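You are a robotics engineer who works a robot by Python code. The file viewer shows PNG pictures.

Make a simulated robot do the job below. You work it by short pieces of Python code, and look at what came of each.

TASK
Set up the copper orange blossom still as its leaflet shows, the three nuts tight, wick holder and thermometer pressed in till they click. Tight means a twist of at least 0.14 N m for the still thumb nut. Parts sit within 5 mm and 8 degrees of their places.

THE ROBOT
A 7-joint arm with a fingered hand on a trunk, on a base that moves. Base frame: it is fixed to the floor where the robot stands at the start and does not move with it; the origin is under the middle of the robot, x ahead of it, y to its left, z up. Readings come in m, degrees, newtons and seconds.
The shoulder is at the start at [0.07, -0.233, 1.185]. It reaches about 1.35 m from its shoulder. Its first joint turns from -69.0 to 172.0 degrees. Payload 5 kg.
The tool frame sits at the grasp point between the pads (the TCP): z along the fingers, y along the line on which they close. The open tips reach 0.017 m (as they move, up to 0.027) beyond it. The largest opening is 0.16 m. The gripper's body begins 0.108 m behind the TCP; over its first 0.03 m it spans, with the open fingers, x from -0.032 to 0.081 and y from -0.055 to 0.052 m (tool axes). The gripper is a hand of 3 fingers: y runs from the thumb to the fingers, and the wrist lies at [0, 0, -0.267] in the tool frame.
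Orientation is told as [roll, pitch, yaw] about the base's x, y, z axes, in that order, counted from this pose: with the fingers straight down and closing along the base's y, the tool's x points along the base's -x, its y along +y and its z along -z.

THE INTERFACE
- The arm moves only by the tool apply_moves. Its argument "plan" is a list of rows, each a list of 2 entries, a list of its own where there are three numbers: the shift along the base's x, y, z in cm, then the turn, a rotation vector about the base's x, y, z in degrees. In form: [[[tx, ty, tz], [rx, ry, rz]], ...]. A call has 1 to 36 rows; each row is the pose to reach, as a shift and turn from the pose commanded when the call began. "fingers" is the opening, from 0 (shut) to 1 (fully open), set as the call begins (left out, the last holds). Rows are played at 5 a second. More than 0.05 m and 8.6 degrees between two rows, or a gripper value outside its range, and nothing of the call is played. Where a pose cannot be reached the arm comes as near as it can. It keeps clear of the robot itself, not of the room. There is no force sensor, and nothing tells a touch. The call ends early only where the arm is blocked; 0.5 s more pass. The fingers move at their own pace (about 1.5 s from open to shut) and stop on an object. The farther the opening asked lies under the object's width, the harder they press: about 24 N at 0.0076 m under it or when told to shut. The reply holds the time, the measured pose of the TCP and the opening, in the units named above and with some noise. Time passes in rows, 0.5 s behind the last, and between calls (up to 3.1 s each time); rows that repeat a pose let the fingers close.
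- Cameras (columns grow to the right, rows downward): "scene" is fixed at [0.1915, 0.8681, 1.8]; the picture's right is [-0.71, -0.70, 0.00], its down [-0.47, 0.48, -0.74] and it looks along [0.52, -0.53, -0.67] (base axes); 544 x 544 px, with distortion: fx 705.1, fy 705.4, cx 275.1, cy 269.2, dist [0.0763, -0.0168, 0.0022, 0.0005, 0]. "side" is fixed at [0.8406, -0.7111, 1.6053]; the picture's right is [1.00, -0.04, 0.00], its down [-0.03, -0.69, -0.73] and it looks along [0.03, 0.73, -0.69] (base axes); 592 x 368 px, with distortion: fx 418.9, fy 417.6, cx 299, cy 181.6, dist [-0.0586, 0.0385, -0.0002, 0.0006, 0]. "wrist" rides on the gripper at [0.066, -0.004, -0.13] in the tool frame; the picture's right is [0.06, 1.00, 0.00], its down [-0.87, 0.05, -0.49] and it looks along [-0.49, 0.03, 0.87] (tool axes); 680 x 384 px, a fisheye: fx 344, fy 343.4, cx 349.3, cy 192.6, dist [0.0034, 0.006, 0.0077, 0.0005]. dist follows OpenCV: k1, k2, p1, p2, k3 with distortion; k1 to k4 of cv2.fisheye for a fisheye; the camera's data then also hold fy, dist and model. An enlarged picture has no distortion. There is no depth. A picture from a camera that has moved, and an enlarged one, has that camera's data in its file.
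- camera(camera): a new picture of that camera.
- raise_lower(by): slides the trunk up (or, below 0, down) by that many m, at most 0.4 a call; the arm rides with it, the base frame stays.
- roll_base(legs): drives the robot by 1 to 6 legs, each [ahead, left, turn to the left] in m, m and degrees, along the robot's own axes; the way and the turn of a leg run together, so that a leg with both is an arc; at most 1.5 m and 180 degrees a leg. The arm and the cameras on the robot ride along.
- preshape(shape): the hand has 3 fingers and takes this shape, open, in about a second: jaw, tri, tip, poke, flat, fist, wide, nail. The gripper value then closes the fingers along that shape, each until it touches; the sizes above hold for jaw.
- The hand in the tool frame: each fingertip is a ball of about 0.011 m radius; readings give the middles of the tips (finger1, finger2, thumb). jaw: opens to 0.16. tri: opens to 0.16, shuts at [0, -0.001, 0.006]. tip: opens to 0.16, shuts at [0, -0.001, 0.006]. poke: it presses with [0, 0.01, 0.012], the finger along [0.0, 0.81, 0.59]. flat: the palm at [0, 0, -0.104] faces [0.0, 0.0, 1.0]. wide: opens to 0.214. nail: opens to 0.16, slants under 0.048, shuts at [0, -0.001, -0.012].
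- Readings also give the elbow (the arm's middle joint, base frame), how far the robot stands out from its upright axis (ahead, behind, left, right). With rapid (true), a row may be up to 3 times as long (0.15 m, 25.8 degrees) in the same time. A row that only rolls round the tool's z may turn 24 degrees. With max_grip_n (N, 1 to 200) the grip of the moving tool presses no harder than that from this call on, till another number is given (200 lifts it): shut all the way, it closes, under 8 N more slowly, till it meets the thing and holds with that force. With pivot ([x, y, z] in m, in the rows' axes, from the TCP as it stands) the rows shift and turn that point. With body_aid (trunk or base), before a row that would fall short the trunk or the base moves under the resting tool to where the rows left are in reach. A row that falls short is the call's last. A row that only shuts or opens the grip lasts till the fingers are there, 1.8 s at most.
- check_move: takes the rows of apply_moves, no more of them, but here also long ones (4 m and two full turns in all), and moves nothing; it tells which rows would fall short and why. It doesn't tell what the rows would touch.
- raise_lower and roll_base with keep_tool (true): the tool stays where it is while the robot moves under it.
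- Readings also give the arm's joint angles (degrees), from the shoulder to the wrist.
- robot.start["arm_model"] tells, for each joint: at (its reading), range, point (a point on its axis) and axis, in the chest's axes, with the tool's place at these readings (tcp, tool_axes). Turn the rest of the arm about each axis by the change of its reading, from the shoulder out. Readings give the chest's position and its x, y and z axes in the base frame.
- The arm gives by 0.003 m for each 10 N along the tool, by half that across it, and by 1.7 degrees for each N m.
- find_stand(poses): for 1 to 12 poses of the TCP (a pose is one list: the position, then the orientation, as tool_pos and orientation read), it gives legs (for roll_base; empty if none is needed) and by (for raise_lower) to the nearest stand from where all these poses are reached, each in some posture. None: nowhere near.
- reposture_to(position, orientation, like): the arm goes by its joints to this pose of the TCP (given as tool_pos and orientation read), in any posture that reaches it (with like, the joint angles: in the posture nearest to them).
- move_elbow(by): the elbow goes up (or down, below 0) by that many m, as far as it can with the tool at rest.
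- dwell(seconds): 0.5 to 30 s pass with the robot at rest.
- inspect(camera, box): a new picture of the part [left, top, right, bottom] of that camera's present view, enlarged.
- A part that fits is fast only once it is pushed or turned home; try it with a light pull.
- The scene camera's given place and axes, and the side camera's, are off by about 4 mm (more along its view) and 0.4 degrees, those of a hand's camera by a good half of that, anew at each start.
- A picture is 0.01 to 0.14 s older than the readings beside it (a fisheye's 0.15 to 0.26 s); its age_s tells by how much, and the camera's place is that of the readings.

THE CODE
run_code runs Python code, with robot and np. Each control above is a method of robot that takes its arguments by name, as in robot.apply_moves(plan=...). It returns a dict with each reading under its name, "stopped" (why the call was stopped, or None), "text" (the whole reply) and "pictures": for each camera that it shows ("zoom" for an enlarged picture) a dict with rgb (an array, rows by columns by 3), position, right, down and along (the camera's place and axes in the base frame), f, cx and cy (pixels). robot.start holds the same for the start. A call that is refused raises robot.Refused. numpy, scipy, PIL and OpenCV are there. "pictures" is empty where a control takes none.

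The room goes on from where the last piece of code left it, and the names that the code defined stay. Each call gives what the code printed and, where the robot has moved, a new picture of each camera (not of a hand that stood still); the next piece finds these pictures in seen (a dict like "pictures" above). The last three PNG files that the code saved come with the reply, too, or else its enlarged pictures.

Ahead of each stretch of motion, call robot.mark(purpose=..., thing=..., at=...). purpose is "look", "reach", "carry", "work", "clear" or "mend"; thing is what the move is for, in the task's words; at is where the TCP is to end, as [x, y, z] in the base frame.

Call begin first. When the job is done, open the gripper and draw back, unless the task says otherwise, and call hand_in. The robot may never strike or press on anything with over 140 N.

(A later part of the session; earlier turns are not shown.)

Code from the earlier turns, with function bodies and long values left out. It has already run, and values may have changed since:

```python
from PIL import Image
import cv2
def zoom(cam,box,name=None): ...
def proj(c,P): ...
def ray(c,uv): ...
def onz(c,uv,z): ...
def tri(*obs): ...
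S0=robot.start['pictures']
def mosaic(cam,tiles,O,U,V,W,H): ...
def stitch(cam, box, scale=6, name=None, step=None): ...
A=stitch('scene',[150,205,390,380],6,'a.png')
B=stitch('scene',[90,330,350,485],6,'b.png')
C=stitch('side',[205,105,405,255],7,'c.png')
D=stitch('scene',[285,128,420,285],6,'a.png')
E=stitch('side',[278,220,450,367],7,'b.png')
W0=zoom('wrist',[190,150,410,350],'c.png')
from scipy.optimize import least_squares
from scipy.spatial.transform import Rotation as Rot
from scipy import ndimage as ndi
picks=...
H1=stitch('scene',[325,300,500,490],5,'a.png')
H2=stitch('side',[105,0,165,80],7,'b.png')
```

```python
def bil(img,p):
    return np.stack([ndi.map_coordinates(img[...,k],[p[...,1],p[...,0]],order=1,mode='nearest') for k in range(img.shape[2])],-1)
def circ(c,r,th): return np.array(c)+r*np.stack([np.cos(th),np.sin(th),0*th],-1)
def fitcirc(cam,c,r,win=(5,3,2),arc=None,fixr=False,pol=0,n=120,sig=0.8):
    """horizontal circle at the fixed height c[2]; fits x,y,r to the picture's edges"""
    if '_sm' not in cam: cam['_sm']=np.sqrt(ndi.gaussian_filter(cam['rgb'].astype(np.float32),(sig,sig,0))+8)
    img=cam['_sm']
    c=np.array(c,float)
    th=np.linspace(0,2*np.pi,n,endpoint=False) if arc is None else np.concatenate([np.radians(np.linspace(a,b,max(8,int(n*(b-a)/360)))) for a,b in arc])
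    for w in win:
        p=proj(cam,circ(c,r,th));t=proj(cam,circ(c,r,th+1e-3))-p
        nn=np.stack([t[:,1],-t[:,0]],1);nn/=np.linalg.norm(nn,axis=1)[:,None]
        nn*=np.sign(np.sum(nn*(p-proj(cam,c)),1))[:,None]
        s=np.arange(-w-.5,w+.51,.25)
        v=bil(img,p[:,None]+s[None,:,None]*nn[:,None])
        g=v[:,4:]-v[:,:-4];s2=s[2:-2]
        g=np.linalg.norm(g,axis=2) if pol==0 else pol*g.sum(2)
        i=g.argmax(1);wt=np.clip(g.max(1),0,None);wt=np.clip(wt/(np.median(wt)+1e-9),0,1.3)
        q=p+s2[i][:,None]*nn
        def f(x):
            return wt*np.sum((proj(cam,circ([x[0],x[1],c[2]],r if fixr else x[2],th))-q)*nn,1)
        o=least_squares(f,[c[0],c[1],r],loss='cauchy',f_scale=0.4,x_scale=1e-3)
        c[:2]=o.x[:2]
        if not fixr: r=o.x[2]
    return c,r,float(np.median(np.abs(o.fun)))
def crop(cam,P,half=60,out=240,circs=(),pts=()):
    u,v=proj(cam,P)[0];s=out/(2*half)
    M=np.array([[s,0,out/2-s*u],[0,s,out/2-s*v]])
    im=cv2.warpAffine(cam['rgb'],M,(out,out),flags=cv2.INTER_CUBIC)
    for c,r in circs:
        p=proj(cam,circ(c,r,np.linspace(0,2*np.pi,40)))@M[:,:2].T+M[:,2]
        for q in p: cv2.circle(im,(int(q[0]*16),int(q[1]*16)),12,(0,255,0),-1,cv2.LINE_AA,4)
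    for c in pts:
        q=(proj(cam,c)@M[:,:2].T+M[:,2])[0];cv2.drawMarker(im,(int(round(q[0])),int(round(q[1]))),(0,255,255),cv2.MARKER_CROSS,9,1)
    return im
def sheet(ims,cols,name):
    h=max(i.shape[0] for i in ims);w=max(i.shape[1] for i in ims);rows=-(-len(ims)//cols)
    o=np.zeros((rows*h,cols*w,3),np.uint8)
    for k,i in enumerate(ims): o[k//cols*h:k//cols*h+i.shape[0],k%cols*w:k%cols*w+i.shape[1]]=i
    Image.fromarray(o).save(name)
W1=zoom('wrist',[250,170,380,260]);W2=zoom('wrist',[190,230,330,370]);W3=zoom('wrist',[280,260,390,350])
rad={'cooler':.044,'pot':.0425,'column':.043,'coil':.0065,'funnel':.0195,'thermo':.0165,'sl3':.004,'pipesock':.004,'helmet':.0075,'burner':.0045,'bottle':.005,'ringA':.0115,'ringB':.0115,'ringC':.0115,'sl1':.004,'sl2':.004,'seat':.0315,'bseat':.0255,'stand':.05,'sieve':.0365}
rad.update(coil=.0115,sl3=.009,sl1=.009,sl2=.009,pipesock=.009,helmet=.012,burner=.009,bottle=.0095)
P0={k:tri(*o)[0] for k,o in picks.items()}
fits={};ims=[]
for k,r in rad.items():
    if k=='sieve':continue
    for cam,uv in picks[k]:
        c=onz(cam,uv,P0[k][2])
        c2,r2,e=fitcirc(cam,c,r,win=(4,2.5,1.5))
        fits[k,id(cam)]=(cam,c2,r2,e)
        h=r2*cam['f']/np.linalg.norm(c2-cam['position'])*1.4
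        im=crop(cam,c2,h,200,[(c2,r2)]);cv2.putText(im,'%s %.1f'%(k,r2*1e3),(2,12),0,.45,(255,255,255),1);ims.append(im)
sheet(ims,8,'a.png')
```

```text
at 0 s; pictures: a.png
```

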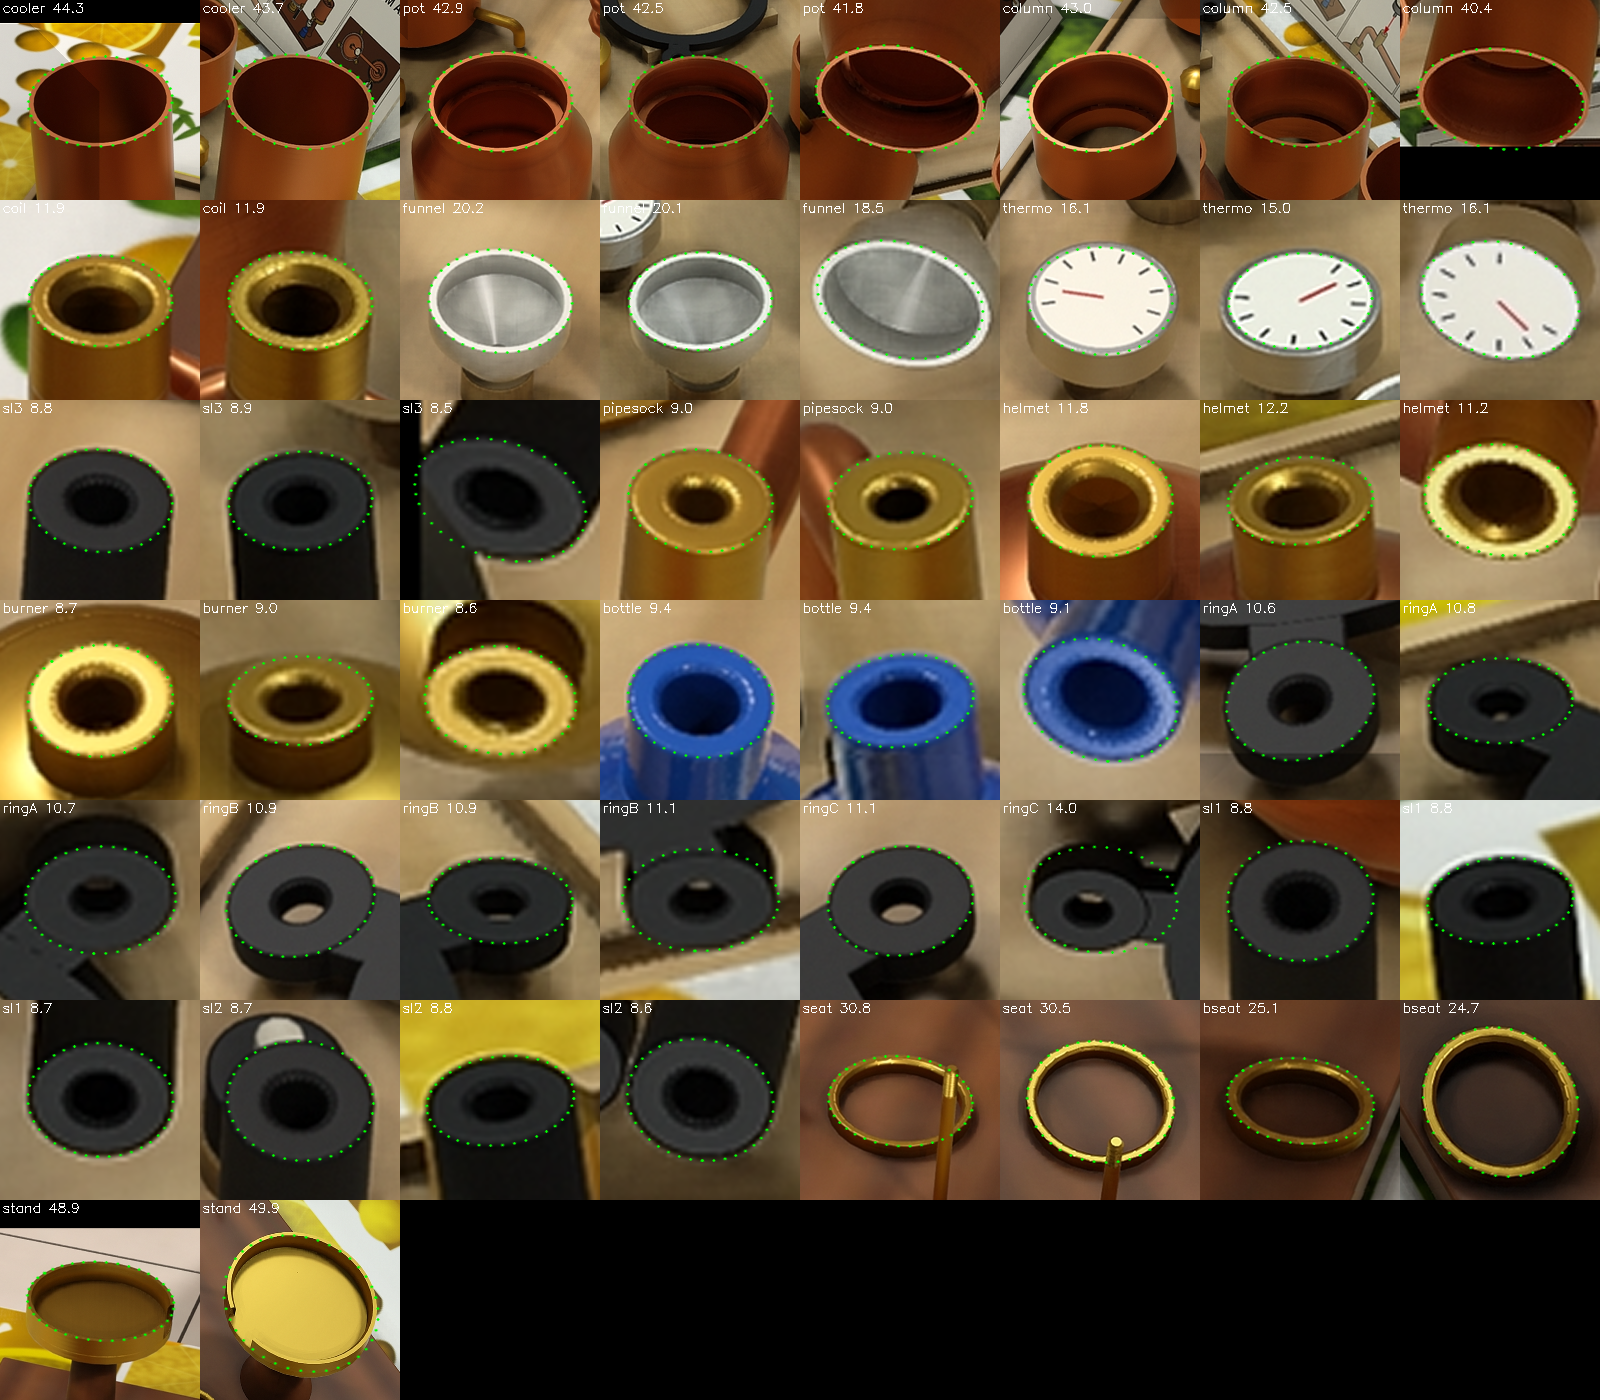

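```python
R0=np.diag([-1.,1,-1])
def toolR(o): return Rot.from_euler('xyz',o,degrees=True).as_matrix()@R0
for i in range(4):
    r=robot.camera(camera='wrist');w=r['pictures']['wrist']
    print(r.keys() if i==0 else '',w['position'],w['right'],w['down'],w['along'],r.get('tool_pos'),r.get('orientation'),r.get('time'))
print(r['text'])
st=robot.start
tp=np.array(st['tool_pos']);TR_=toolR(st['orientation'])
tips=tp+np.array(st['fingertips'])@TR_.T
def ballim(cam,P,rr=0.011,half=None,out=400):
    d=np.linalg.norm(P-cam['position']);rp=cam['f']*rr/((P-cam['position'])@cam['along'])
    half=half or rp*2.2
    im=crop(cam,P,half,out,pts=[P]);cv2.circle(im,(out//2,out//2),int(rp*out/2/half),(0,255,0),1);return im
WF=zoom('wrist',[490,120,600,230]);WT=zoom('wrist',[100,120,210,230])
sheet([ballim(H1,t) for t in tips]+[ballim(H2,t) for t in tips]+[ballim(WF,tips[0]),ballim(WF,tips[1]),ballim(WT,tips[2])],3,'a.png')
```

```text
dict_keys(['stopped', 'text', 'taken', 'pictures']) [0.3809 0.3773 1.2165] [-0.0632  0.998  -0.0014] [0.8698 0.0557 0.4902] [ 0.4894  0.0298 -0.8716] None None None
 [0.3809 0.3773 1.2165] [-0.0632  0.998  -0.0014] [0.8698 0.0557 0.4902] [ 0.4894  0.0298 -0.8716] None None None
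 [0.3809 0.3773 1.2165] [-0.0632  0.998  -0.0014] [0.8698 0.0557 0.4902] [ 0.4894  0.0298 -0.8716] None None None
 [0.3809 0.3773 1.2165] [-0.0632  0.998  -0.0014] [0.8698 0.0557 0.4902] [ 0.4894  0.0298 -0.8716] None None None
taken
at 0 s; pictures: a.png
```

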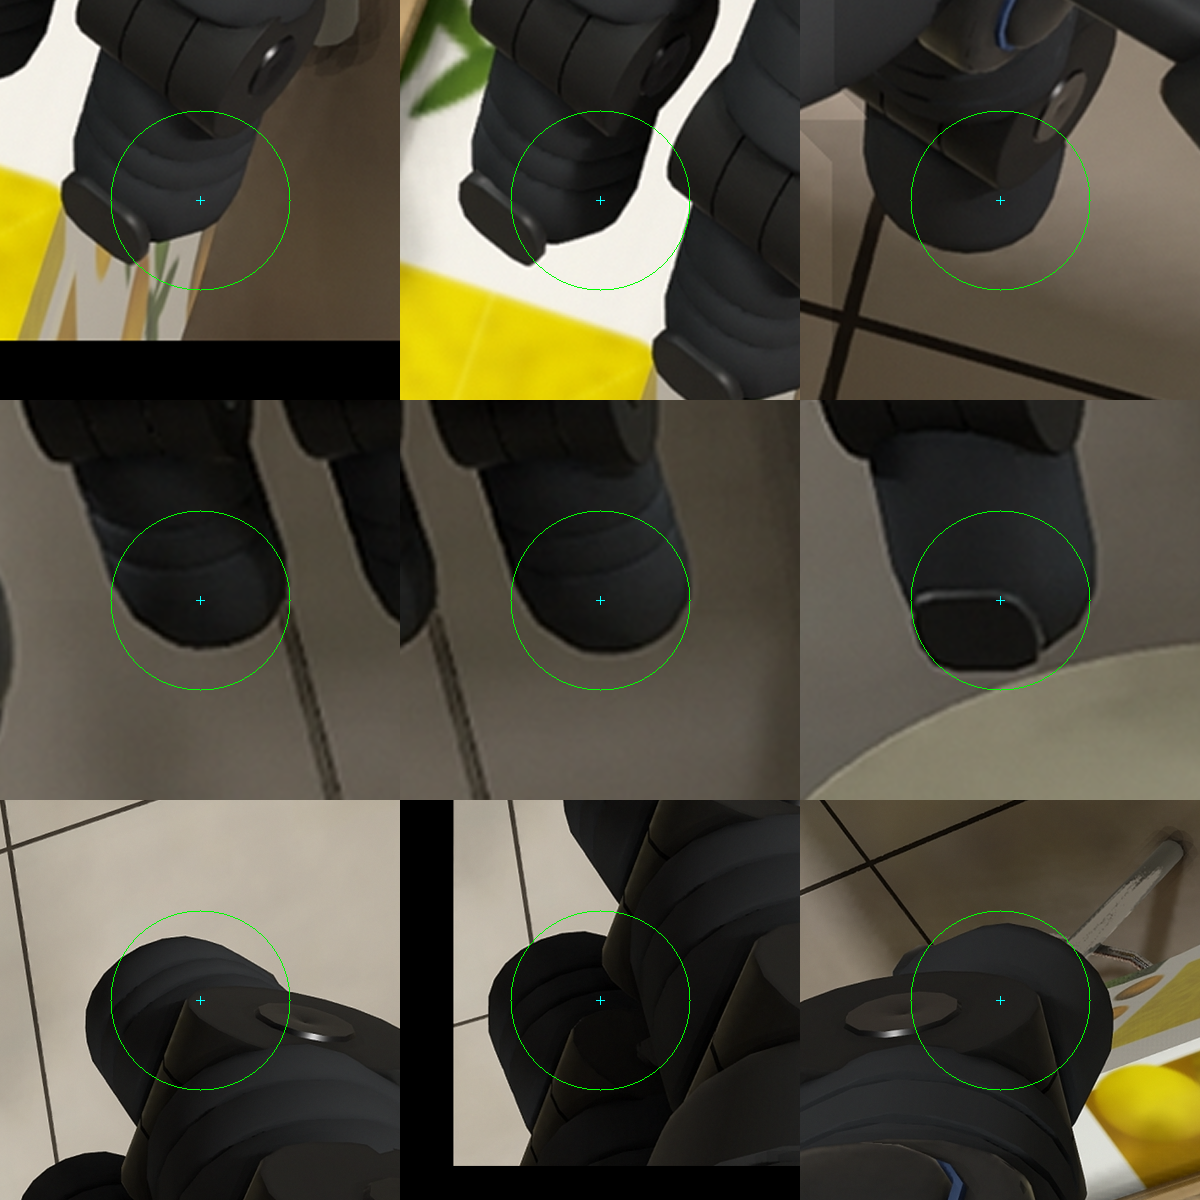

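```python
am=robot.start['arm_model']
q0=np.array(am['at']);qr=np.array(am['range']);jp=np.array(am['point']);ja=np.array(am['axis']);ja/=np.linalg.norm(ja,axis=1)[:,None]
def fk(q):
    Rm=np.eye(3);t=np.zeros(3);el=None
    for i in range(7):
        Ri=Rot.from_rotvec(ja[i]*np.radians(q[i]-q0[i])).as_matrix()
        t=Rm@(jp[i]-Ri@jp[i])+t;Rm=Rm@Ri
        if i==3: el=Rm@jp[3]+t
    return Rm@np.array(am['tcp'])+t,Rm@np.array(am['tool_axes']).T,el
def ik(p,Rt,qi):
    mid=qr.mean(1);hw=(qr[:,1]-qr[:,0])/2
    def f(q):
        a,b,_=fk(q);return np.r_[(a-p)*100,Rot.from_matrix(b@Rt.T).as_rotvec()*30,0.3*((q-mid)/hw)**3]
    o=least_squares(f,np.clip(qi,qr[:,0]+1,qr[:,1]-1),bounds=(qr[:,0],qr[:,1]));return o.x,np.linalg.norm(o.fun[:6])
key={'burner':(.843,.332,.79),'wick':(.68,.28,.79),'ring':(.925,.40,.78),'column':(1.02,.277,.81),'cooler':(1.078,.13,.87),'sieve':(.85,.02,.79),'pipe':(.76,.06,.85),'seat':(.97,-.13,.8),'top':(.97,-.13,1.17),'bseat':(.974,-.323,.84),'stand':(1.04,-.295,1.13)}
print(robot.find_stand(poses=[list(v)+[0,0,0] for v in key.values()])['text'])
for base in [(0.2,0.08,1.184)]:
    for k,v in key.items():
        q,e=ik(np.array(v)-np.array(base),toolR([0,0,0]),q0);print(k,q.round(0),round(e,2),(fk(q)[2]+base).round(2))
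```

```text
legs: [[0.225, 0.075, 0.0]]
by: 0.0
burner [ 106.   -6. -114.   94.  -63.   14.  100.] 0.0 [ 0.8  -0.06  1.33]
wick [ 108.   -4. -112.  117.  -61.    6.  119.] 0.0 [ 0.8  -0.08  1.35]
ring [ 103.  -14. -115.   74.  -66.   20.   89.] 0.0 [0.79 0.02 1.29]
column [ 105.   -5. -119.   73.  -65.   23.   79.] 0.0 [ 0.81 -0.07  1.31]
cooler [ 110.    6. -123.   76.  -65.   27.   70.] 0.0 [ 0.8  -0.18  1.36]
sieve [ 109.   24. -120.  116.  -63.    6.   88.] 0.0 [ 0.77 -0.36  1.34]
pipe [ 115.   21. -117.  127.  -62.    9.  102.] 0.0 [ 0.76 -0.32  1.4 ]
seat [ 109.   34. -122.  102.  -66.   11.   65.] 0.0 [ 0.73 -0.44  1.32]
top [ 142.   26. -134.   96.  -71.   44.   59.] 0.0 [ 0.6  -0.38  1.58]
bseat [ 114.   49. -126.   98.  -71.   13.   47.] 0.0 [ 0.63 -0.55  1.33]
stand [ 137.   31. -141.   83.  -74.   41.   39.] 0.0 [ 0.62 -0.43  1.53]
at 0 s; pictures: scene, wrist, side
```

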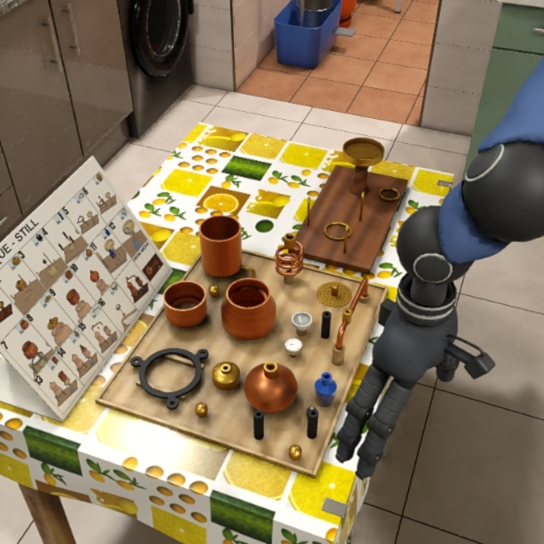

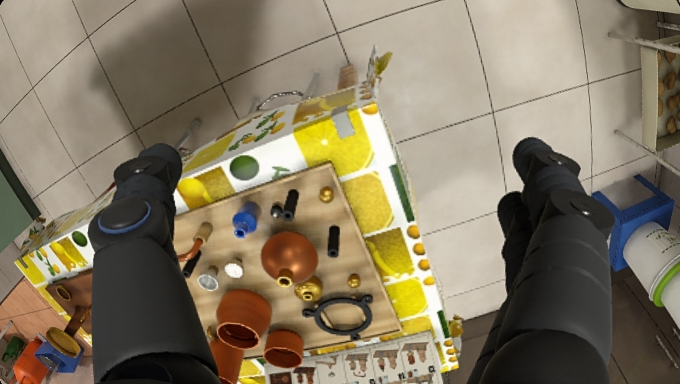

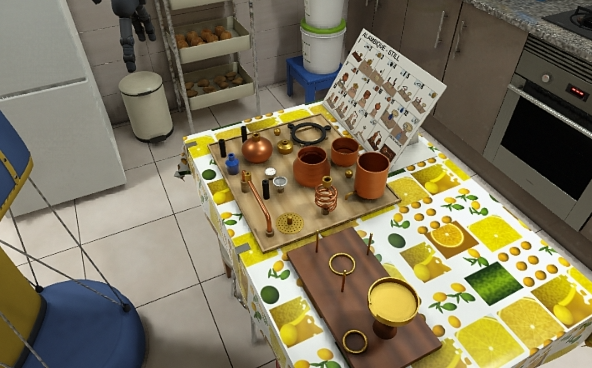

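```python
def camR(c): 
    M=np.stack([c['right'],c['down'],c['along']],1).astype(float);u,s,vt=np.linalg.svd(M);return u@vt
VIEWS={'scene':(np.array(S0['scene']['position']),camR(S0['scene'])),'side':(np.array(S0['side']['position']),camR(S0['side']))}
CAL={'scene':np.zeros(6),'side':np.zeros(6),'wrist':np.zeros(6)};VN={}
OBS={};PT={k:v.copy() for k,v in P0.items()};FIX={}
def viewid(c):
    p=np.array(c.get('p0',c['position']));Rr=c['R0'] if 'R0' in c else camR(c)
    for k,(pp,RR) in VIEWS.items():
        if np.allclose(p,pp,atol=1e-6) and np.allclose(Rr,RR,atol=1e-6): return k
    k='w%d'%(len(VIEWS)-2);VIEWS[k]=(p,Rr);return k
def vpose(k,cal=None,vn=None):
    cal=CAL if cal is None else cal;vn=VN if vn is None else vn
    p,Rr=VIEWS[k];x=cal[k if k in cal else 'wrist']
    if k in vn: x=x+vn[k]
    return p+Rr@x[:3],Rr@Rot.from_rotvec(x[3:]).as_matrix()
def corr(c):
    k=viewid(c);p,Rr=vpose(k);c=dict(c);c['p0'],c['R0']=VIEWS[k]
    c.update(position=p,right=Rr[:,0],down=Rr[:,1],along=Rr[:,2],vid=k);return c
def addobs(name,cam,P=None,uv=None,sig=0.0003):
    if P is None: o,d=ray(cam,uv)
    else: d=P-cam['position']
    OBS[viewid(cam),name]=(d@cam['right']/(d@cam['along']),d@cam['down']/(d@cam['along']),sig)
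def BA(verbose=True,vs=(0.0004,0.0012)):
    cnt={}
    for (v,n) in OBS: cnt[n]=cnt.get(n,0)+1
    names=[n for n in cnt if cnt[n]>=2 or n in FIX]
    ob=[(v,n,o) for (v,n),o in OBS.items() if n in names]
    wv=sorted({v for v,n,o in ob if v[0]=='w'})
    allv=['scene','side']+wv
    vi=np.array([allv.index(v) for v,n,o in ob]);ni=np.array([names.index(n) for v,n,o in ob]);oo=np.array([o for v,n,o in ob])
    dirs=np.c_[oo[:,:2],np.ones(len(oo))];dirs/=np.linalg.norm(dirs,axis=1)[:,None]
    e1=np.cross([0,1.,0],dirs);e1/=np.linalg.norm(e1,axis=1)[:,None];e2=np.cross(dirs,e1)
    x0=np.r_[CAL['scene'],CAL['side'],CAL['wrist'],np.concatenate([VN.get(v,np.zeros(6)) for v in wv]),np.concatenate([PT[n] for n in names])]
    def un(x):
        return {'scene':x[:6],'side':x[6:12],'wrist':x[12:18]},{v:x[18+6*i:24+6*i] for i,v in enumerate(wv)},x[18+6*len(wv):].reshape(-1,3)
    pr=np.r_[[.004,.004,.008,.007,.007,.007]*2,[.0025,.0025,.004,.004,.004,.004],([vs[0]]*3+[vs[1]]*3)*len(wv)]
    def geo(x):
        cal,vn,pts=un(x);ps=[vpose(v,cal,vn) for v in allv]
        pp=np.array([a for a,b in ps])[vi];RR=np.array([b for a,b in ps])[vi]
        d=np.einsum('nij,ni->nj',RR,pts[ni]-pp)
        return np.c_[np.sum(d*e1,1),np.sum(d*e2,1)],pts
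    def f(x):
        e,pts=geo(x);r=(e/oo[:,2:3]);m=np.linalg.norm(r,axis=1,keepdims=True);r=r/np.sqrt(np.sqrt(1+(m/1.5)**2))
        ex=[(pts[names.index(n)]-p)/s for n,(p,s) in FIX.items() if n in names]
        for grp in LEVEL:
            zz=np.array([pts[names.index(n)][2] for n in grp if n in names])
            if len(zz)>1: ex.append((zz-zz.mean())/0.0002)
        return np.r_[r.ravel(),x[:len(pr)]/pr,np.concatenate(ex) if ex else []]
    o=least_squares(f,x0,x_scale=1e-3,method='lm')
    cal,vn,pts=un(o.x);CAL.update({k:v.copy() for k,v in cal.items()});VN.update(vn)
    for n,p in zip(names,pts): PT[n]=p.copy()
    e,_=geo(o.x);e=np.linalg.norm(e,axis=1)*1e3
    cov=np.linalg.pinv(o.jac.T@o.jac);sd=np.sqrt(np.diag(cov))[len(pr):].reshape(-1,3)*1e3
    if verbose:
        for k in CAL: print(k,(CAL[k][:3]*1e3).round(1),np.degrees(CAL[k][3:]).round(2))
        for k in wv[-6:]: print(k,(VN[k][:3]*1e3).round(2),np.degrees(VN[k][3:]).round(3))
        print('median err mm',np.median(e).round(2),'worst',[(ob[i][0],ob[i][1],round(e[i],1)) for i in np.argsort(-e)[:6]])
        print('sd mm',np.median(sd,0).round(2))
LEVEL=[['sl1','sl2','sl3'],['rodF','rodR','rodL'],['ringA','ringB','ringC'],['bc1','bc2'],['tc1','tc2','tc3']]
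for k,o in picks.items():
    for cam,uv in o:
        if (k,id(cam)) in fits and not (k in('stand','bseat','seat','thermo') or (cam is W0 and k in('column','ringC','ringB','sl3'))):
            addobs(k,cam,P=fits[k,id(cam)][1],sig=0.0002)
        else: addobs(k,cam,uv=uv,sig=0.001 if k in('stand','wick','tc1','tc2','tc3','bc1','bc2') else 0.0004)
# fingertip balls
for i,(cam,j,dx,dy) in enumerate([(H1,0,-38,-42),(H1,1,-42,-43),(H1,2,-38,-40),(H2,0,-5,-40),(H2,1,-2,-36),(H2,2,4,-34)]):
    P=tips[j];rp=cam['f']*.011/((P-cam['position'])@cam['along'])
    n='tip0_%d'%j;PT[n]=P.copy();FIX[n]=(P.copy(),0.002)
    addobs(n,cam,uv=proj(cam,P)[0]+np.array([dx,dy])*rp/90.9,sig=0.001)
BA()
for k in P0: print(k,PT[k].round(4))
sc=corr(S0['scene']);sd_=corr(S0['side'])
print('table corner',onz(sc,(352,513),0.75),onz(sd_,(184,137),.75),onz(sd_,(238,250),.75),onz(sd_,(291,362),.75))
print('base front',onz(sd_,(143,335),0.1),onz(sd_,(125,295),0.1))
```

```text
scene [3.3 0.8 4. ] [-0.32  0.06 -0.18]
side [0.3 3.7 2.5] [ 0.05  0.02 -0.04]
wrist [ 1.1 -2.9 -2.5] [-0.35  0.01  0.09]
w0 [ 0.03 -0.07 -0.02] [-0.032  0.001  0.008]
median err mm 0.13 worst [('w0', 'ringC', np.float64(2.5)), ('w0', 'tc2', np.float64(2.2)), ('w0', 'ringB', np.float64(1.9)), ('w0', 'tc3', np.float64(1.7)), ('w0', 'sl3', np.float64(1.2)), ('side', 'tc3', np.float64(1.1))]
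sd mm [2.22 2.04 1.87]
cooler [1.0759 0.1299 0.8712]
pot [0.9166 0.2017 0.8416]
column [1.0227 0.2763 0.8133]
coil [0.9443 0.0568 0.8822]
sieve [0.8473 0.0202 0.7835]
funnel [0.8239 0.1461 0.7955]
thermo [0.7957 0.1995 0.7859]
sl3 [0.7842 0.12   0.8196]
pipesock [0.7396 0.1151 0.8554]
helmet [0.7545 0.302  0.8433]
burner [0.8413 0.332  0.7924]
bottle [0.6825 0.235  0.8215]
ringA [0.8617 0.4426 0.7736]
ringB [0.9855 0.4283 0.7735]
ringC [0.9111 0.3285 0.7735]
sl1 [0.7109 0.3745 0.8196]
sl2 [0.6474 0.3082 0.8196]
rodF [ 1.0342 -0.0994  0.8519]
rodR [ 0.9607 -0.1997  0.8519]
rodL [ 0.9107 -0.0859  0.8519]
seat [ 0.9688 -0.1286  0.7775]
bseat [ 0.9722 -0.3229  0.7783]
stand [ 1.0415 -0.2943  0.8873]
bc1 [ 0.8373 -0.0843  0.7697]
bc2 [ 1.153  -0.3352  0.7697]
tc1 [ 0.7795 -0.0747  0.7618]
tc2 [0.5877 0.3656 0.7618]
tc3 [0.9728 0.5309 0.7618]
wick [0.6726 0.2817 0.7831]
table corner [0.50763013 0.36637771 0.75      ] [0.50256404 0.42404257 0.75      ] [ 0.71449403 -0.05674792  0.75      ] [ 0.84023088 -0.34851971  0.75      ]
base front [0.28105505 0.05182417 0.1       ] [0.16804605 0.2290088  0.1       ]
at 0 s; pictures: none, as the robot has not moved
```

```python
robot.mark(purpose='reach',thing='burner',at=[0.841,0.332,0.785])
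r=robot.roll_base(legs=[[0.22,0.075,0]]);print(r['text']);LAST=r
```

```text
time: 2.3
tool_pos: [0.6647, 0.4532, 1.0835]
orientation: [-0.1, 0.3, -0.3]
opening: 0.16
shape: jaw
fingertips: [[0.0155, 0.0902, 0.0069], [-0.0147, 0.09, 0.0062], [0.0001, -0.0915, 0.0054]]
joint angles: [132.2, -14.9, -94.5, 97.9, -66.4, 37.6, 119.3]
elbow: [0.683, 0.0227, 1.5393]
trunk travel left (down, up): [-0.575, 0.365]
robot x, y, heading: [0.2118, 0.0743, -0.2]
stands out: [0.567, 0.28, 0.483, 0.317]
chest position: [0.2186, 0.0741, 1.1849]
chest axes: [[1.0, -0.0034, -0.004], [0.0034, 1.0, -0.0003], [0.004, 0.0003, 1.0]]
at 2 s; pictures: scene, wrist, side
```

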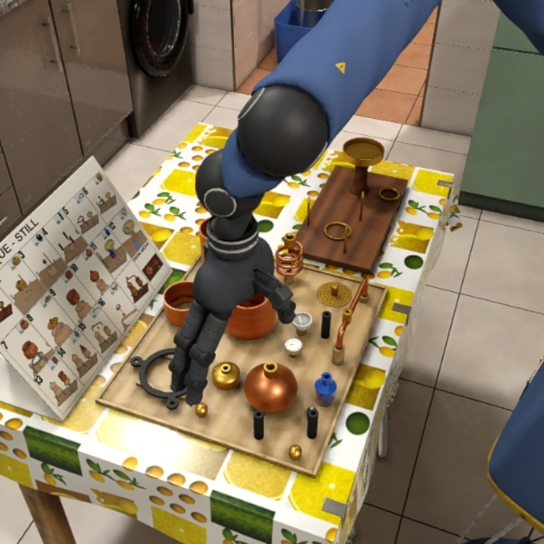

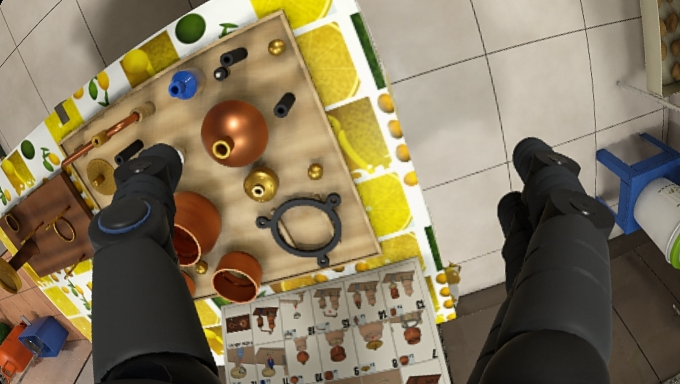

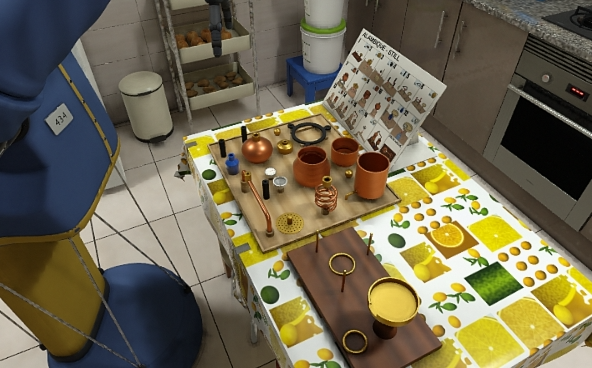

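```python
r=robot.preshape(shape='tri');print(r['text']);LAST=r
RAD={'cooler':.0441,'pot':.0428,'column':.0428,'coil':.0119,'funnel':.0202,'sl3':.0088,'sl1':.0088,'sl2':.0088,'pipesock':.009,'helmet':.0119,'burner':.0088,'bottle':.0094,'ringA':.0108,'ringB':.0108,'ringC':.0108,'seat':.0306,'bseat':.0249,'thermo':.0161}
FULL={}
def full(cam):
    FULL[cam]=corr(robot.camera(camera=cam)['pictures'][cam]);return FULL[cam]
def look(cam,P,size,name=None):
    c=full(cam) if cam=='wrist' or cam not in FULL else corr(FULL[cam])
    h,w=c['rgb'].shape[:2];P=np.array(P,float)
    u,v=proj(c,P)[0];half=c['f']*size/2/np.linalg.norm(P-c['position']);half=max(half,10)
    if not(0<u<w and 0<v<h): return None
    z=zoom(cam,[max(0,u-half),max(0,v-half),min(w,u+half+1),min(h,v+half+1)],name)
    return corr(z)
def measure(cam,names,add=True,name='a.png',wmm=(3,1.2,.6)):
    ims=[];res={}
    for k in names:
        z=look(cam,PT[k],RAD[k]*3)
        if z is None: print(k,'out');continue
        s=z['f']/((PT[k]-z['position'])@z['along'])*1e-3
        # resample to about 6 px/mm at most for a steady edge search
        c,rr,e=fitcirc(z,PT[k],RAD[k],win=tuple(max(1.5,w*s) for w in wmm),sig=max(.8,s*0.12))
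        res[k]=(z,c,rr)
        print(k,((c-PT[k])*1e3).round(2),round(rr*1e3,2),round(e/s,2))
        im=crop(z,c,rr*1.5e3*s,200,[(c,rr)]);cv2.putText(im,k,(2,12),0,.45,(255,255,255),1);ims.append(im)
        if add: addobs(k,z,P=c,sig=0.0002)
    sheet(ims,6,name);return res
res=measure('wrist',['burner','helmet','sl1','sl2','bottle','column','ringA','ringB','ringC','pipesock','sl3','seat','bseat'],add=False)
look('wrist',PT['wick'],0.14,'b.png');
```

```text
time: 3.2
tool_pos: [0.6638, 0.4531, 1.0855]
orientation: [-0.1, 0.2, -0.3]
opening: 0.16
shape: tri
fingertips: [[0.0155, 0.0902, 0.0069], [-0.0147, 0.09, 0.0062], [0.0001, -0.0915, 0.0054]]
joint angles: [132.2, -14.9, -94.4, 97.9, -66.4, 37.6, 119.3]
elbow: [0.6841, 0.0245, 1.5428]
trunk travel left (down, up): [-0.575, 0.365]
robot x, y, heading: [0.2114, 0.0742, -0.2]
stands out: [0.567, 0.28, 0.483, 0.318]
chest position: [0.2191, 0.0746, 1.1847]
chest axes: [[1.0, -0.0035, -0.0035], [0.0035, 1.0, -0.0001], [0.0035, 0.0001, 1.0]]
burner [ 0.21 -0.13  0.  ] 8.36 0.06
helmet [0.1  0.02 0.  ] 11.62 0.09
sl1 [ 0.38 -0.21  0.  ] 8.8 0.08
sl2 [0.53 0.1  0.  ] 8.81 0.09
bottle [0.4  0.55 0.  ] 9.47 0.05
column [-1.9   0.05  0.  ] 40.94 0.14
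ringA [ 0.09 -0.21  0.  ] 10.65 0.09
ringB [-0.   -0.45  0.  ] 10.8 0.16
ringC [ 0.1  -0.31  0.  ] 10.74 0.06
pipesock [0.12 0.85 0.  ] 8.91 0.07
sl3 [0.1 0.4 0. ] 8.59 0.05
seat [-0.65  2.17  0.  ] 29.53 0.14
bseat [0.13 0.97 0.  ] 24.87 0.09
at 3 s; pictures: scene, wrist, side, a.png, b.png
```

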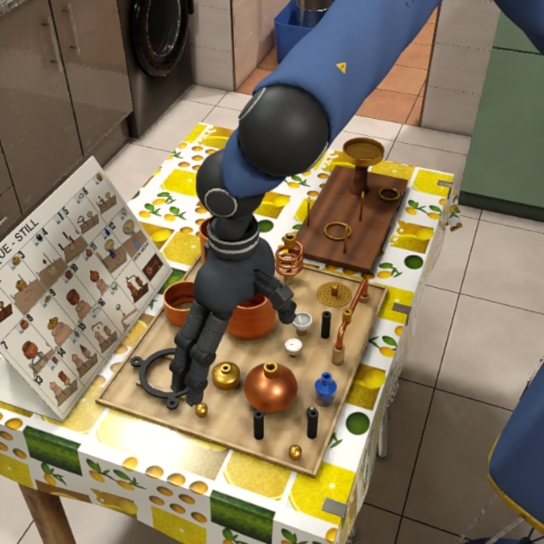

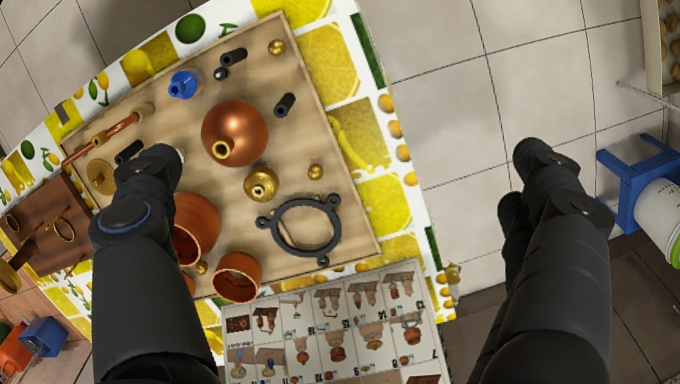

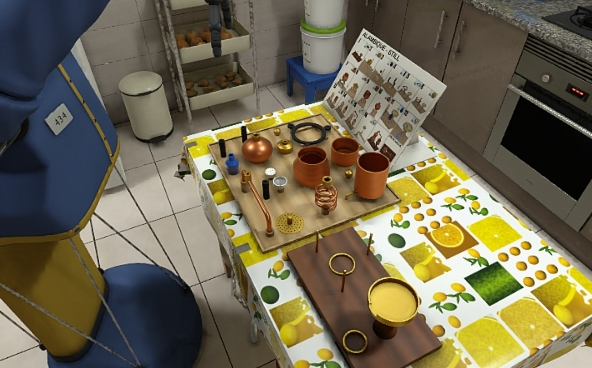

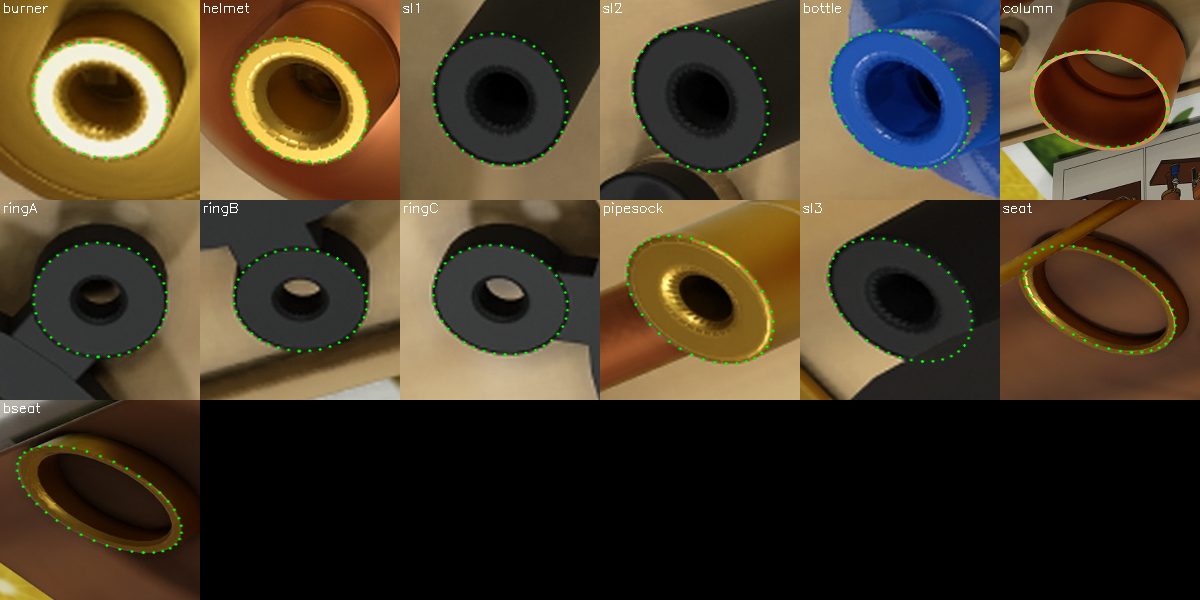

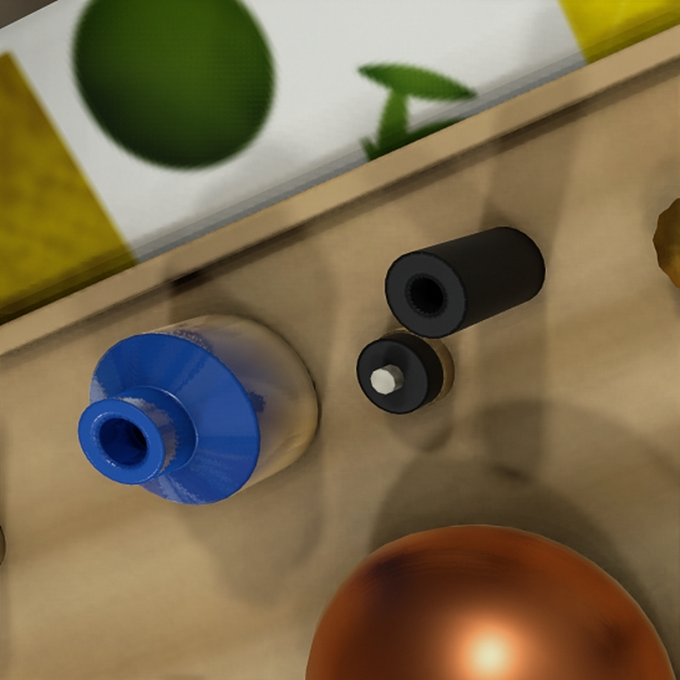

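```python
for k,(z,c,rr) in res.items():
    if k not in('column','seat','bseat'): addobs(k,z,P=c,sig=0.0002)
zw=look('wrist',PT['wick'],0.14);addobs('wick',zw,uv=(384,379),sig=0.0003)
for k in ['ringC','ringB','tc2','tc3','column','sl3']: OBS.pop(('w0',k),None)
BA()
def prof(cam,xy,z0,z1,hw,ppm=6,label='',grid=0.01):
    """picture laid on the upright plane through xy that faces the camera, with a cm grid"""
    d=np.array(xy)-cam['position'][:2];d/=np.linalg.norm(d);u=np.array([d[1],-d[0],0])
    W=int(2*hw*1e3*ppm);H=int((z1-z0)*1e3*ppm)
    a,b=np.meshgrid((np.arange(W)-W/2)/ppm/1e3,z1-np.arange(H)/ppm/1e3)
    P=np.array([xy[0],xy[1],0])+a[...,None]*u+b[...,None]*np.array([0,0,1.])
    p=proj(cam,P.reshape(-1,3)).reshape(H,W,2).astype(np.float32)
    im=cv2.remap(cam['rgb'],p[...,0],p[...,1],cv2.INTER_CUBIC)
    im=(255*(im/255.)**0.75).astype(np.uint8);ov=im.copy()
    for z in np.arange(np.ceil(z0/grid)*grid,z1,grid):
        y=int(round((z1-z)*1e3*ppm));cv2.line(ov,(0,y),(W,y),(0,255,255),1);cv2.putText(im,'%d'%round(z*1e3),(1,y-2),0,.35,(0,255,255),1);cv2.putText(ov,'%d'%round(z*1e3),(1,y-2),0,.35,(0,255,255),1)
    for x in np.arange(-np.floor(hw/grid)*grid,hw,grid):
        xx=int(round(W/2+x*1e3*ppm));cv2.line(ov,(xx,0),(xx,H),(0,255,0) if abs(x)<1e-6 else (0,255,255),1)
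    im=cv2.addWeighted(im,.65,ov,.35,0);cv2.putText(im,label,(W//2+3,12),0,.45,(255,255,255),1);return im
Ac,Bc,Cc,Dc,Ec=[corr(x) for x in (A,B,C,D,E)]
sheet([prof(Cc,PT['burner'][:2],.73,.81,.04,label='burner'),prof(Bc,PT['burner'][:2],.73,.81,.04),prof(Cc,PT['thermo'][:2],.73,.81,.04),prof(Cc,PT['funnel'][:2],.74,.82,.04),prof(Cc,PT['sieve'][:2],.73,.81,.04),prof(Dc,PT['seat'][:2],.74,.82,.04)],3,'a.png')
sheet([prof(Cc,PT['sl3'][:2],.745,.835,.025),prof(Cc,PT['bottle'][:2],.735,.835,.03),prof(Dc,PT['rodF'][:2],.76,.86,.02),prof(corr(W0),PT['wick'][:2],.73,.82,.025)],4,'b.png')
for k in P0: print(k,PT[k].round(4))
```

```text
scene [2.3 0.9 3. ] [-0.31  0.13 -0.16]
side [0.2 4.8 0.5] [0.05 0.04 0.02]
wrist [ 1.1 -1.9 -3.6] [-0.21 -0.02  0.12]
w0 [-0.06 -0.02  0.09] [-0.007 -0.004  0.003]
w1 [ 0.09 -0.03 -0.13] [-0.011  0.003  0.008]
median err mm 0.09 worst [('scene', 'wick', np.float64(1.7)), ('scene', 'tc3', np.float64(1.0)), ('scene', 'bc1', np.float64(0.9)), ('side', 'tip0_2', np.float64(0.9)), ('w0', 'funnel', np.float64(0.8)), ('side', 'bc1', np.float64(0.7))]
sd mm [1.77 1.72 1.64]
cooler [1.0763 0.1286 0.8706]
pot [0.9168 0.2007 0.8409]
column [1.0231 0.2752 0.8127]
coil [0.9445 0.0555 0.8817]
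sieve [0.8473 0.0189 0.7829]
funnel [0.824  0.1451 0.7949]
thermo [0.7957 0.1986 0.7852]
sl3 [0.7842 0.1189 0.819 ]
pipesock [0.7395 0.1142 0.8548]
helmet [0.7546 0.3013 0.8427]
burner [0.8415 0.3313 0.7916]
bottle [0.6825 0.2344 0.8208]
ringA [0.862  0.4421 0.7728]
ringB [0.986  0.4275 0.7727]
ringC [0.9115 0.3275 0.7727]
sl1 [0.711  0.3739 0.819 ]
sl2 [0.6474 0.3076 0.8191]
rodF [ 1.0343 -0.101   0.8514]
rodR [ 0.9606 -0.2014  0.8514]
rodL [ 0.9107 -0.0874  0.8514]
seat [ 0.9688 -0.1303  0.7769]
bseat [ 0.972  -0.3249  0.7778]
stand [ 1.0415 -0.2963  0.887 ]
bc1 [ 0.8371 -0.0858  0.7692]
bc2 [ 1.153  -0.3374  0.7692]
tc1 [ 0.7793 -0.0762  0.7615]
tc2 [0.5881 0.3649 0.7615]
tc3 [0.9738 0.53   0.7615]
wick [0.6722 0.2817 0.7822]
at 3 s; pictures: a.png, b.png
```

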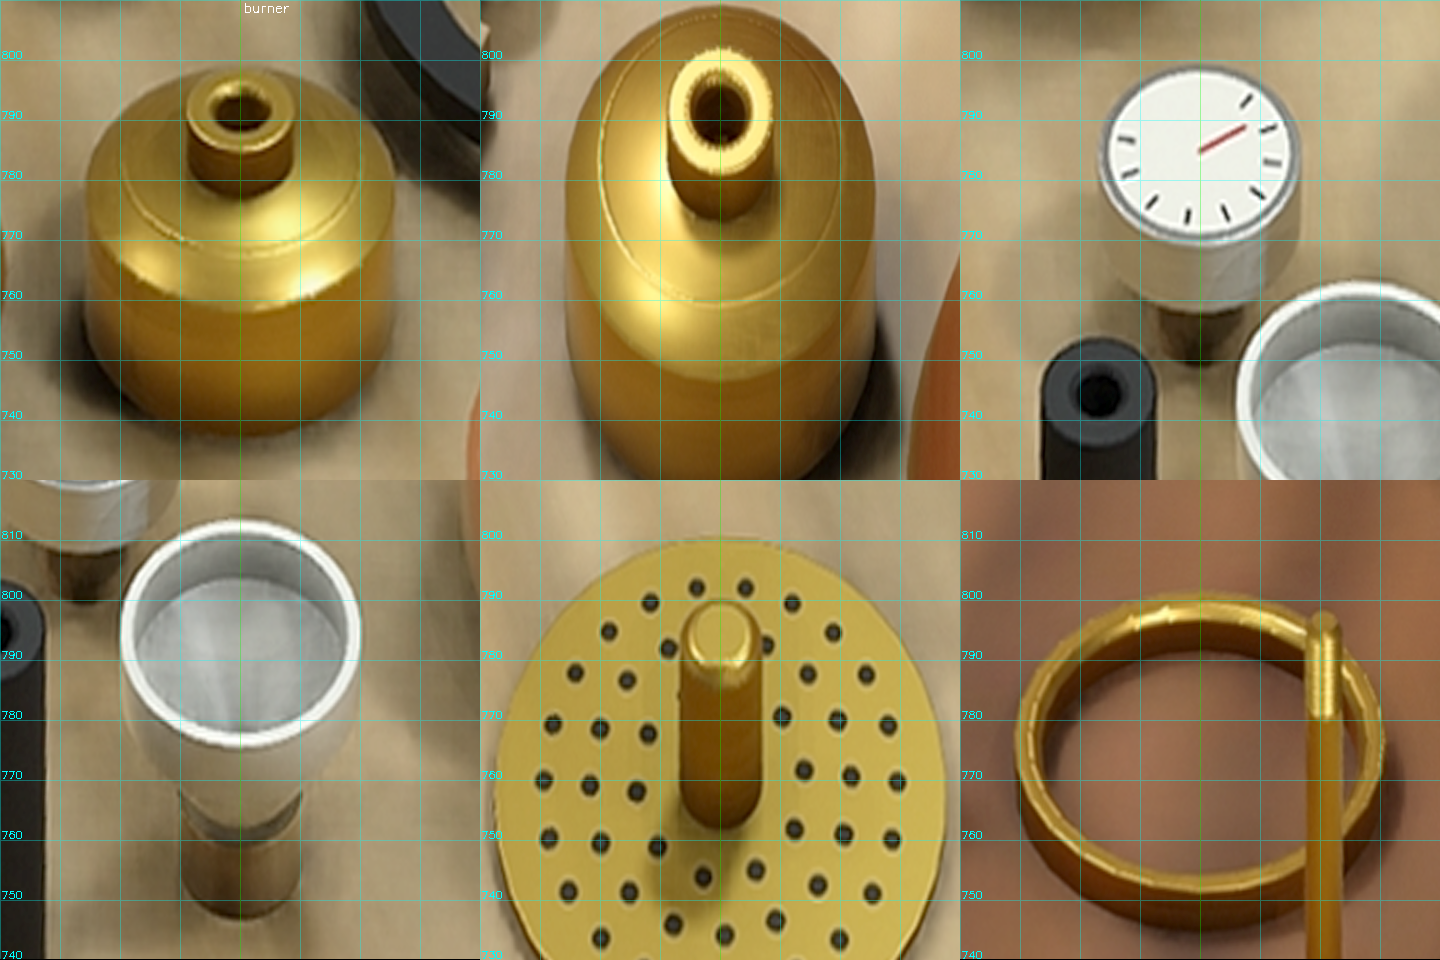

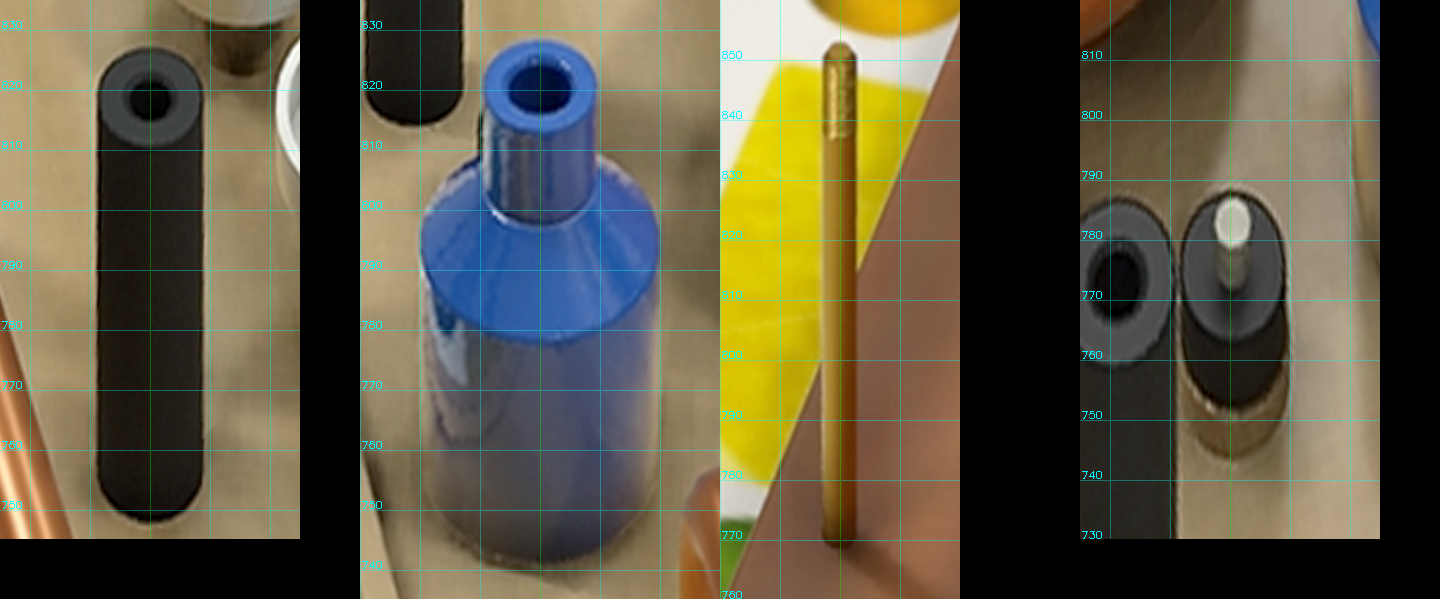

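```python
ZT=0.7565;ZB=0.771
CMD={'p':np.array([0.6641,0.4531,1.0850]),'R':toolR([-0.1,0.2,-0.3])}
LOG=[]
def yawR(y,tilt=None):
    Rr=toolR([0,0,y])
    return Rr if tilt is None else Rot.from_rotvec(np.radians(tilt)).as_matrix()@Rr
def mkpath(wps,acc=0.35,wmax=36.,start=None):
    """wps: (pos, R or yaw or None, speed[, blend radius]); gives poses at 5 per second on a rounded path"""
    start=start or CMD
    P=[start['p'].copy()];Rs=[start['R'].copy()];V=[];Bl=[0]
    for w in wps:
        P.append(np.array(w[0],float));o=w[1]
        Rs.append(Rs[-1] if o is None else (yawR(o) if np.isscalar(o) else o));V.append(w[2]);Bl.append(w[3] if len(w)>3 else 0.04)
    n=len(V);L=[np.linalg.norm(P[i+1]-P[i]) for i in range(n)]
    rv=[Rot.from_matrix(Rs[i+1]@Rs[i].T).as_rotvec() for i in range(n)]
    Le=[max(L[i],np.degrees(np.linalg.norm(rv[i]))/wmax*V[i],1e-5) for i in range(n)]
    S=np.r_[0,np.cumsum(Le)]
    def lin(s):
        i=min(n-1,max(0,np.searchsorted(S,s,side='right')-1));t=(s-S[i])/Le[i]
        return P[i]+t*(P[i+1]-P[i]),Rot.from_rotvec(rv[i]*t).as_matrix()@Rs[i],i
    def at(s):
        p,Rr,i=lin(s)
        for k in range(1,n):
            b=min(Bl[k],Le[k-1]*(.5 if k>1 else .8),Le[k]*(.5 if k<n-1 else .8))
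            if b>0 and abs(s-S[k])<b:
                t=(s-S[k]+b)/(2*b);a=lin(S[k]-b)[0];c=lin(S[k]+b)[0];p=(1-t)**2*a+2*t*(1-t)*P[k]+t*t*c
        return p,Rr
    ss=np.linspace(0,S[-1],600);v=np.array([V[lin(s)[2]] for s in ss]);ds=ss[1];v[0]=v[-1]=0
    for i in range(1,600): v[i]=min(v[i],np.sqrt(v[i-1]**2+2*acc*ds))
    for i in range(598,-1,-1): v[i]=min(v[i],np.sqrt(v[i+1]**2+2*acc*ds))
    T=np.r_[0,np.cumsum(2*ds/(v[1:]+v[:-1]))];N=max(1,int(np.ceil(T[-1]/0.2-0.05)))
    return [at(np.interp(T[-1]*(k+1)/N,T,ss)) for k in range(N)]
def rows(poses,start=None):
    start=start or CMD
    return [[[float(x) for x in ((p-start['p'])*100).round(4)],[float(x) for x in np.degrees(Rot.from_matrix(Rr@start['R'].T).as_rotvec()).round(4)]] for p,Rr in poses]
def play(poses,fingers=None,show=True,**kw):
    global LAST
    for i in range(0,len(poses),36):
        ch=poses[i:i+36]
        if fingers is not None and i==0: kw['fingers']=float(fingers)
        else: kw.pop('fingers',None)
        r=robot.apply_moves(plan=rows(ch),**kw);LAST=r
        CMD['p'],CMD['R']=ch[-1][0].copy(),ch[-1][1].copy()
        e=np.array(r['tool_pos'])-CMD['p'];eo=np.degrees(Rot.from_matrix(toolR(r['orientation'])@CMD['R'].T).as_rotvec())
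        w=r['pictures'].get('wrist')
        LOG.append(dict(cmd=CMD['p'].copy(),R=CMD['R'].copy(),pos=np.array(r['tool_pos']),ori=r['orientation'],cam=None if w is None else (np.array(w['position']),camR(w))))
        if show: print('t',r['time'],'n',len(ch),'cmd',CMD['p'].round(4),'err mm',(e*1e3).round(1),'deg',eo.round(2),'open',r['opening'],'tips',r['fingertips'],'q',r['joint angles'])
        if r['stopped']: print('STOPPED',r['stopped'],r['text']);raise RuntimeError('stopped')
    return r
def go(wps,fingers=None,hold=0,acc=0.35,**kw):
    ps=mkpath(wps,acc);ps+=[ps[-1]]*hold
    return play(ps,fingers,**kw)
def grip(f,n=1,**kw): return play([(CMD['p'].copy(),CMD['R'].copy())]*n,f,**kw)
def chk(wps): print(robot.check_move(plan=rows(mkpath(wps))[:36])['text'])
b=PT['burner']
wp=[((b[0],b[1],0.93),20,.18,.08),((b[0],b[1],0.84),20,.12)]
chk(wp)
r=go(wp,fingers=0.46);print(r['text'])
```

```text
every row is in reach
fingertips at the last pose, as now bent (base frame): [[0.795, 0.41, 0.835], [0.823, 0.42, 0.835], [0.872, 0.244, 0.837]]
t 7.1 n 14 cmd [0.8415 0.3313 0.84  ] err mm [-0.8  0.   2.1] deg [ 0.07 -0.19 -0.2 ] open 0.0741 tips [[0.0154, 0.047, 0.0061], [-0.0153, 0.0468, 0.0057], [0.0002, -0.0487, 0.004]] q [116.9, -8.6, -118.4, 98.8, -54.2, 21.2, 87.5]
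time: 7.1
tool_pos: [0.8407, 0.3313, 0.8421]
orientation: [0.0, -0.2, 19.8]
opening: 0.0741
shape: tri
fingertips: [[0.0154, 0.047, 0.0061], [-0.0153, 0.0468, 0.0057], [0.0002, -0.0487, 0.004]]
joint angles: [116.9, -8.6, -118.4, 98.8, -54.2, 21.2, 87.5]
elbow: [0.7844, -0.0478, 1.4185]
joints allow a turn about the tool's z of: [90.0, -130.0]
trunk travel left (down, up): [-0.575, 0.365]
robot x, y, heading: [0.2115, 0.0742, -0.2]
stands out: [0.682, 0.28, 0.35, 0.312]
chest position: [0.22, 0.0728, 1.1831]
chest axes: [[1.0, -0.0034, -0.0045], [0.0034, 1.0, 0.0005], [0.0045, -0.0005, 1.0]]
at 7 s; pictures: scene, wrist, side
```

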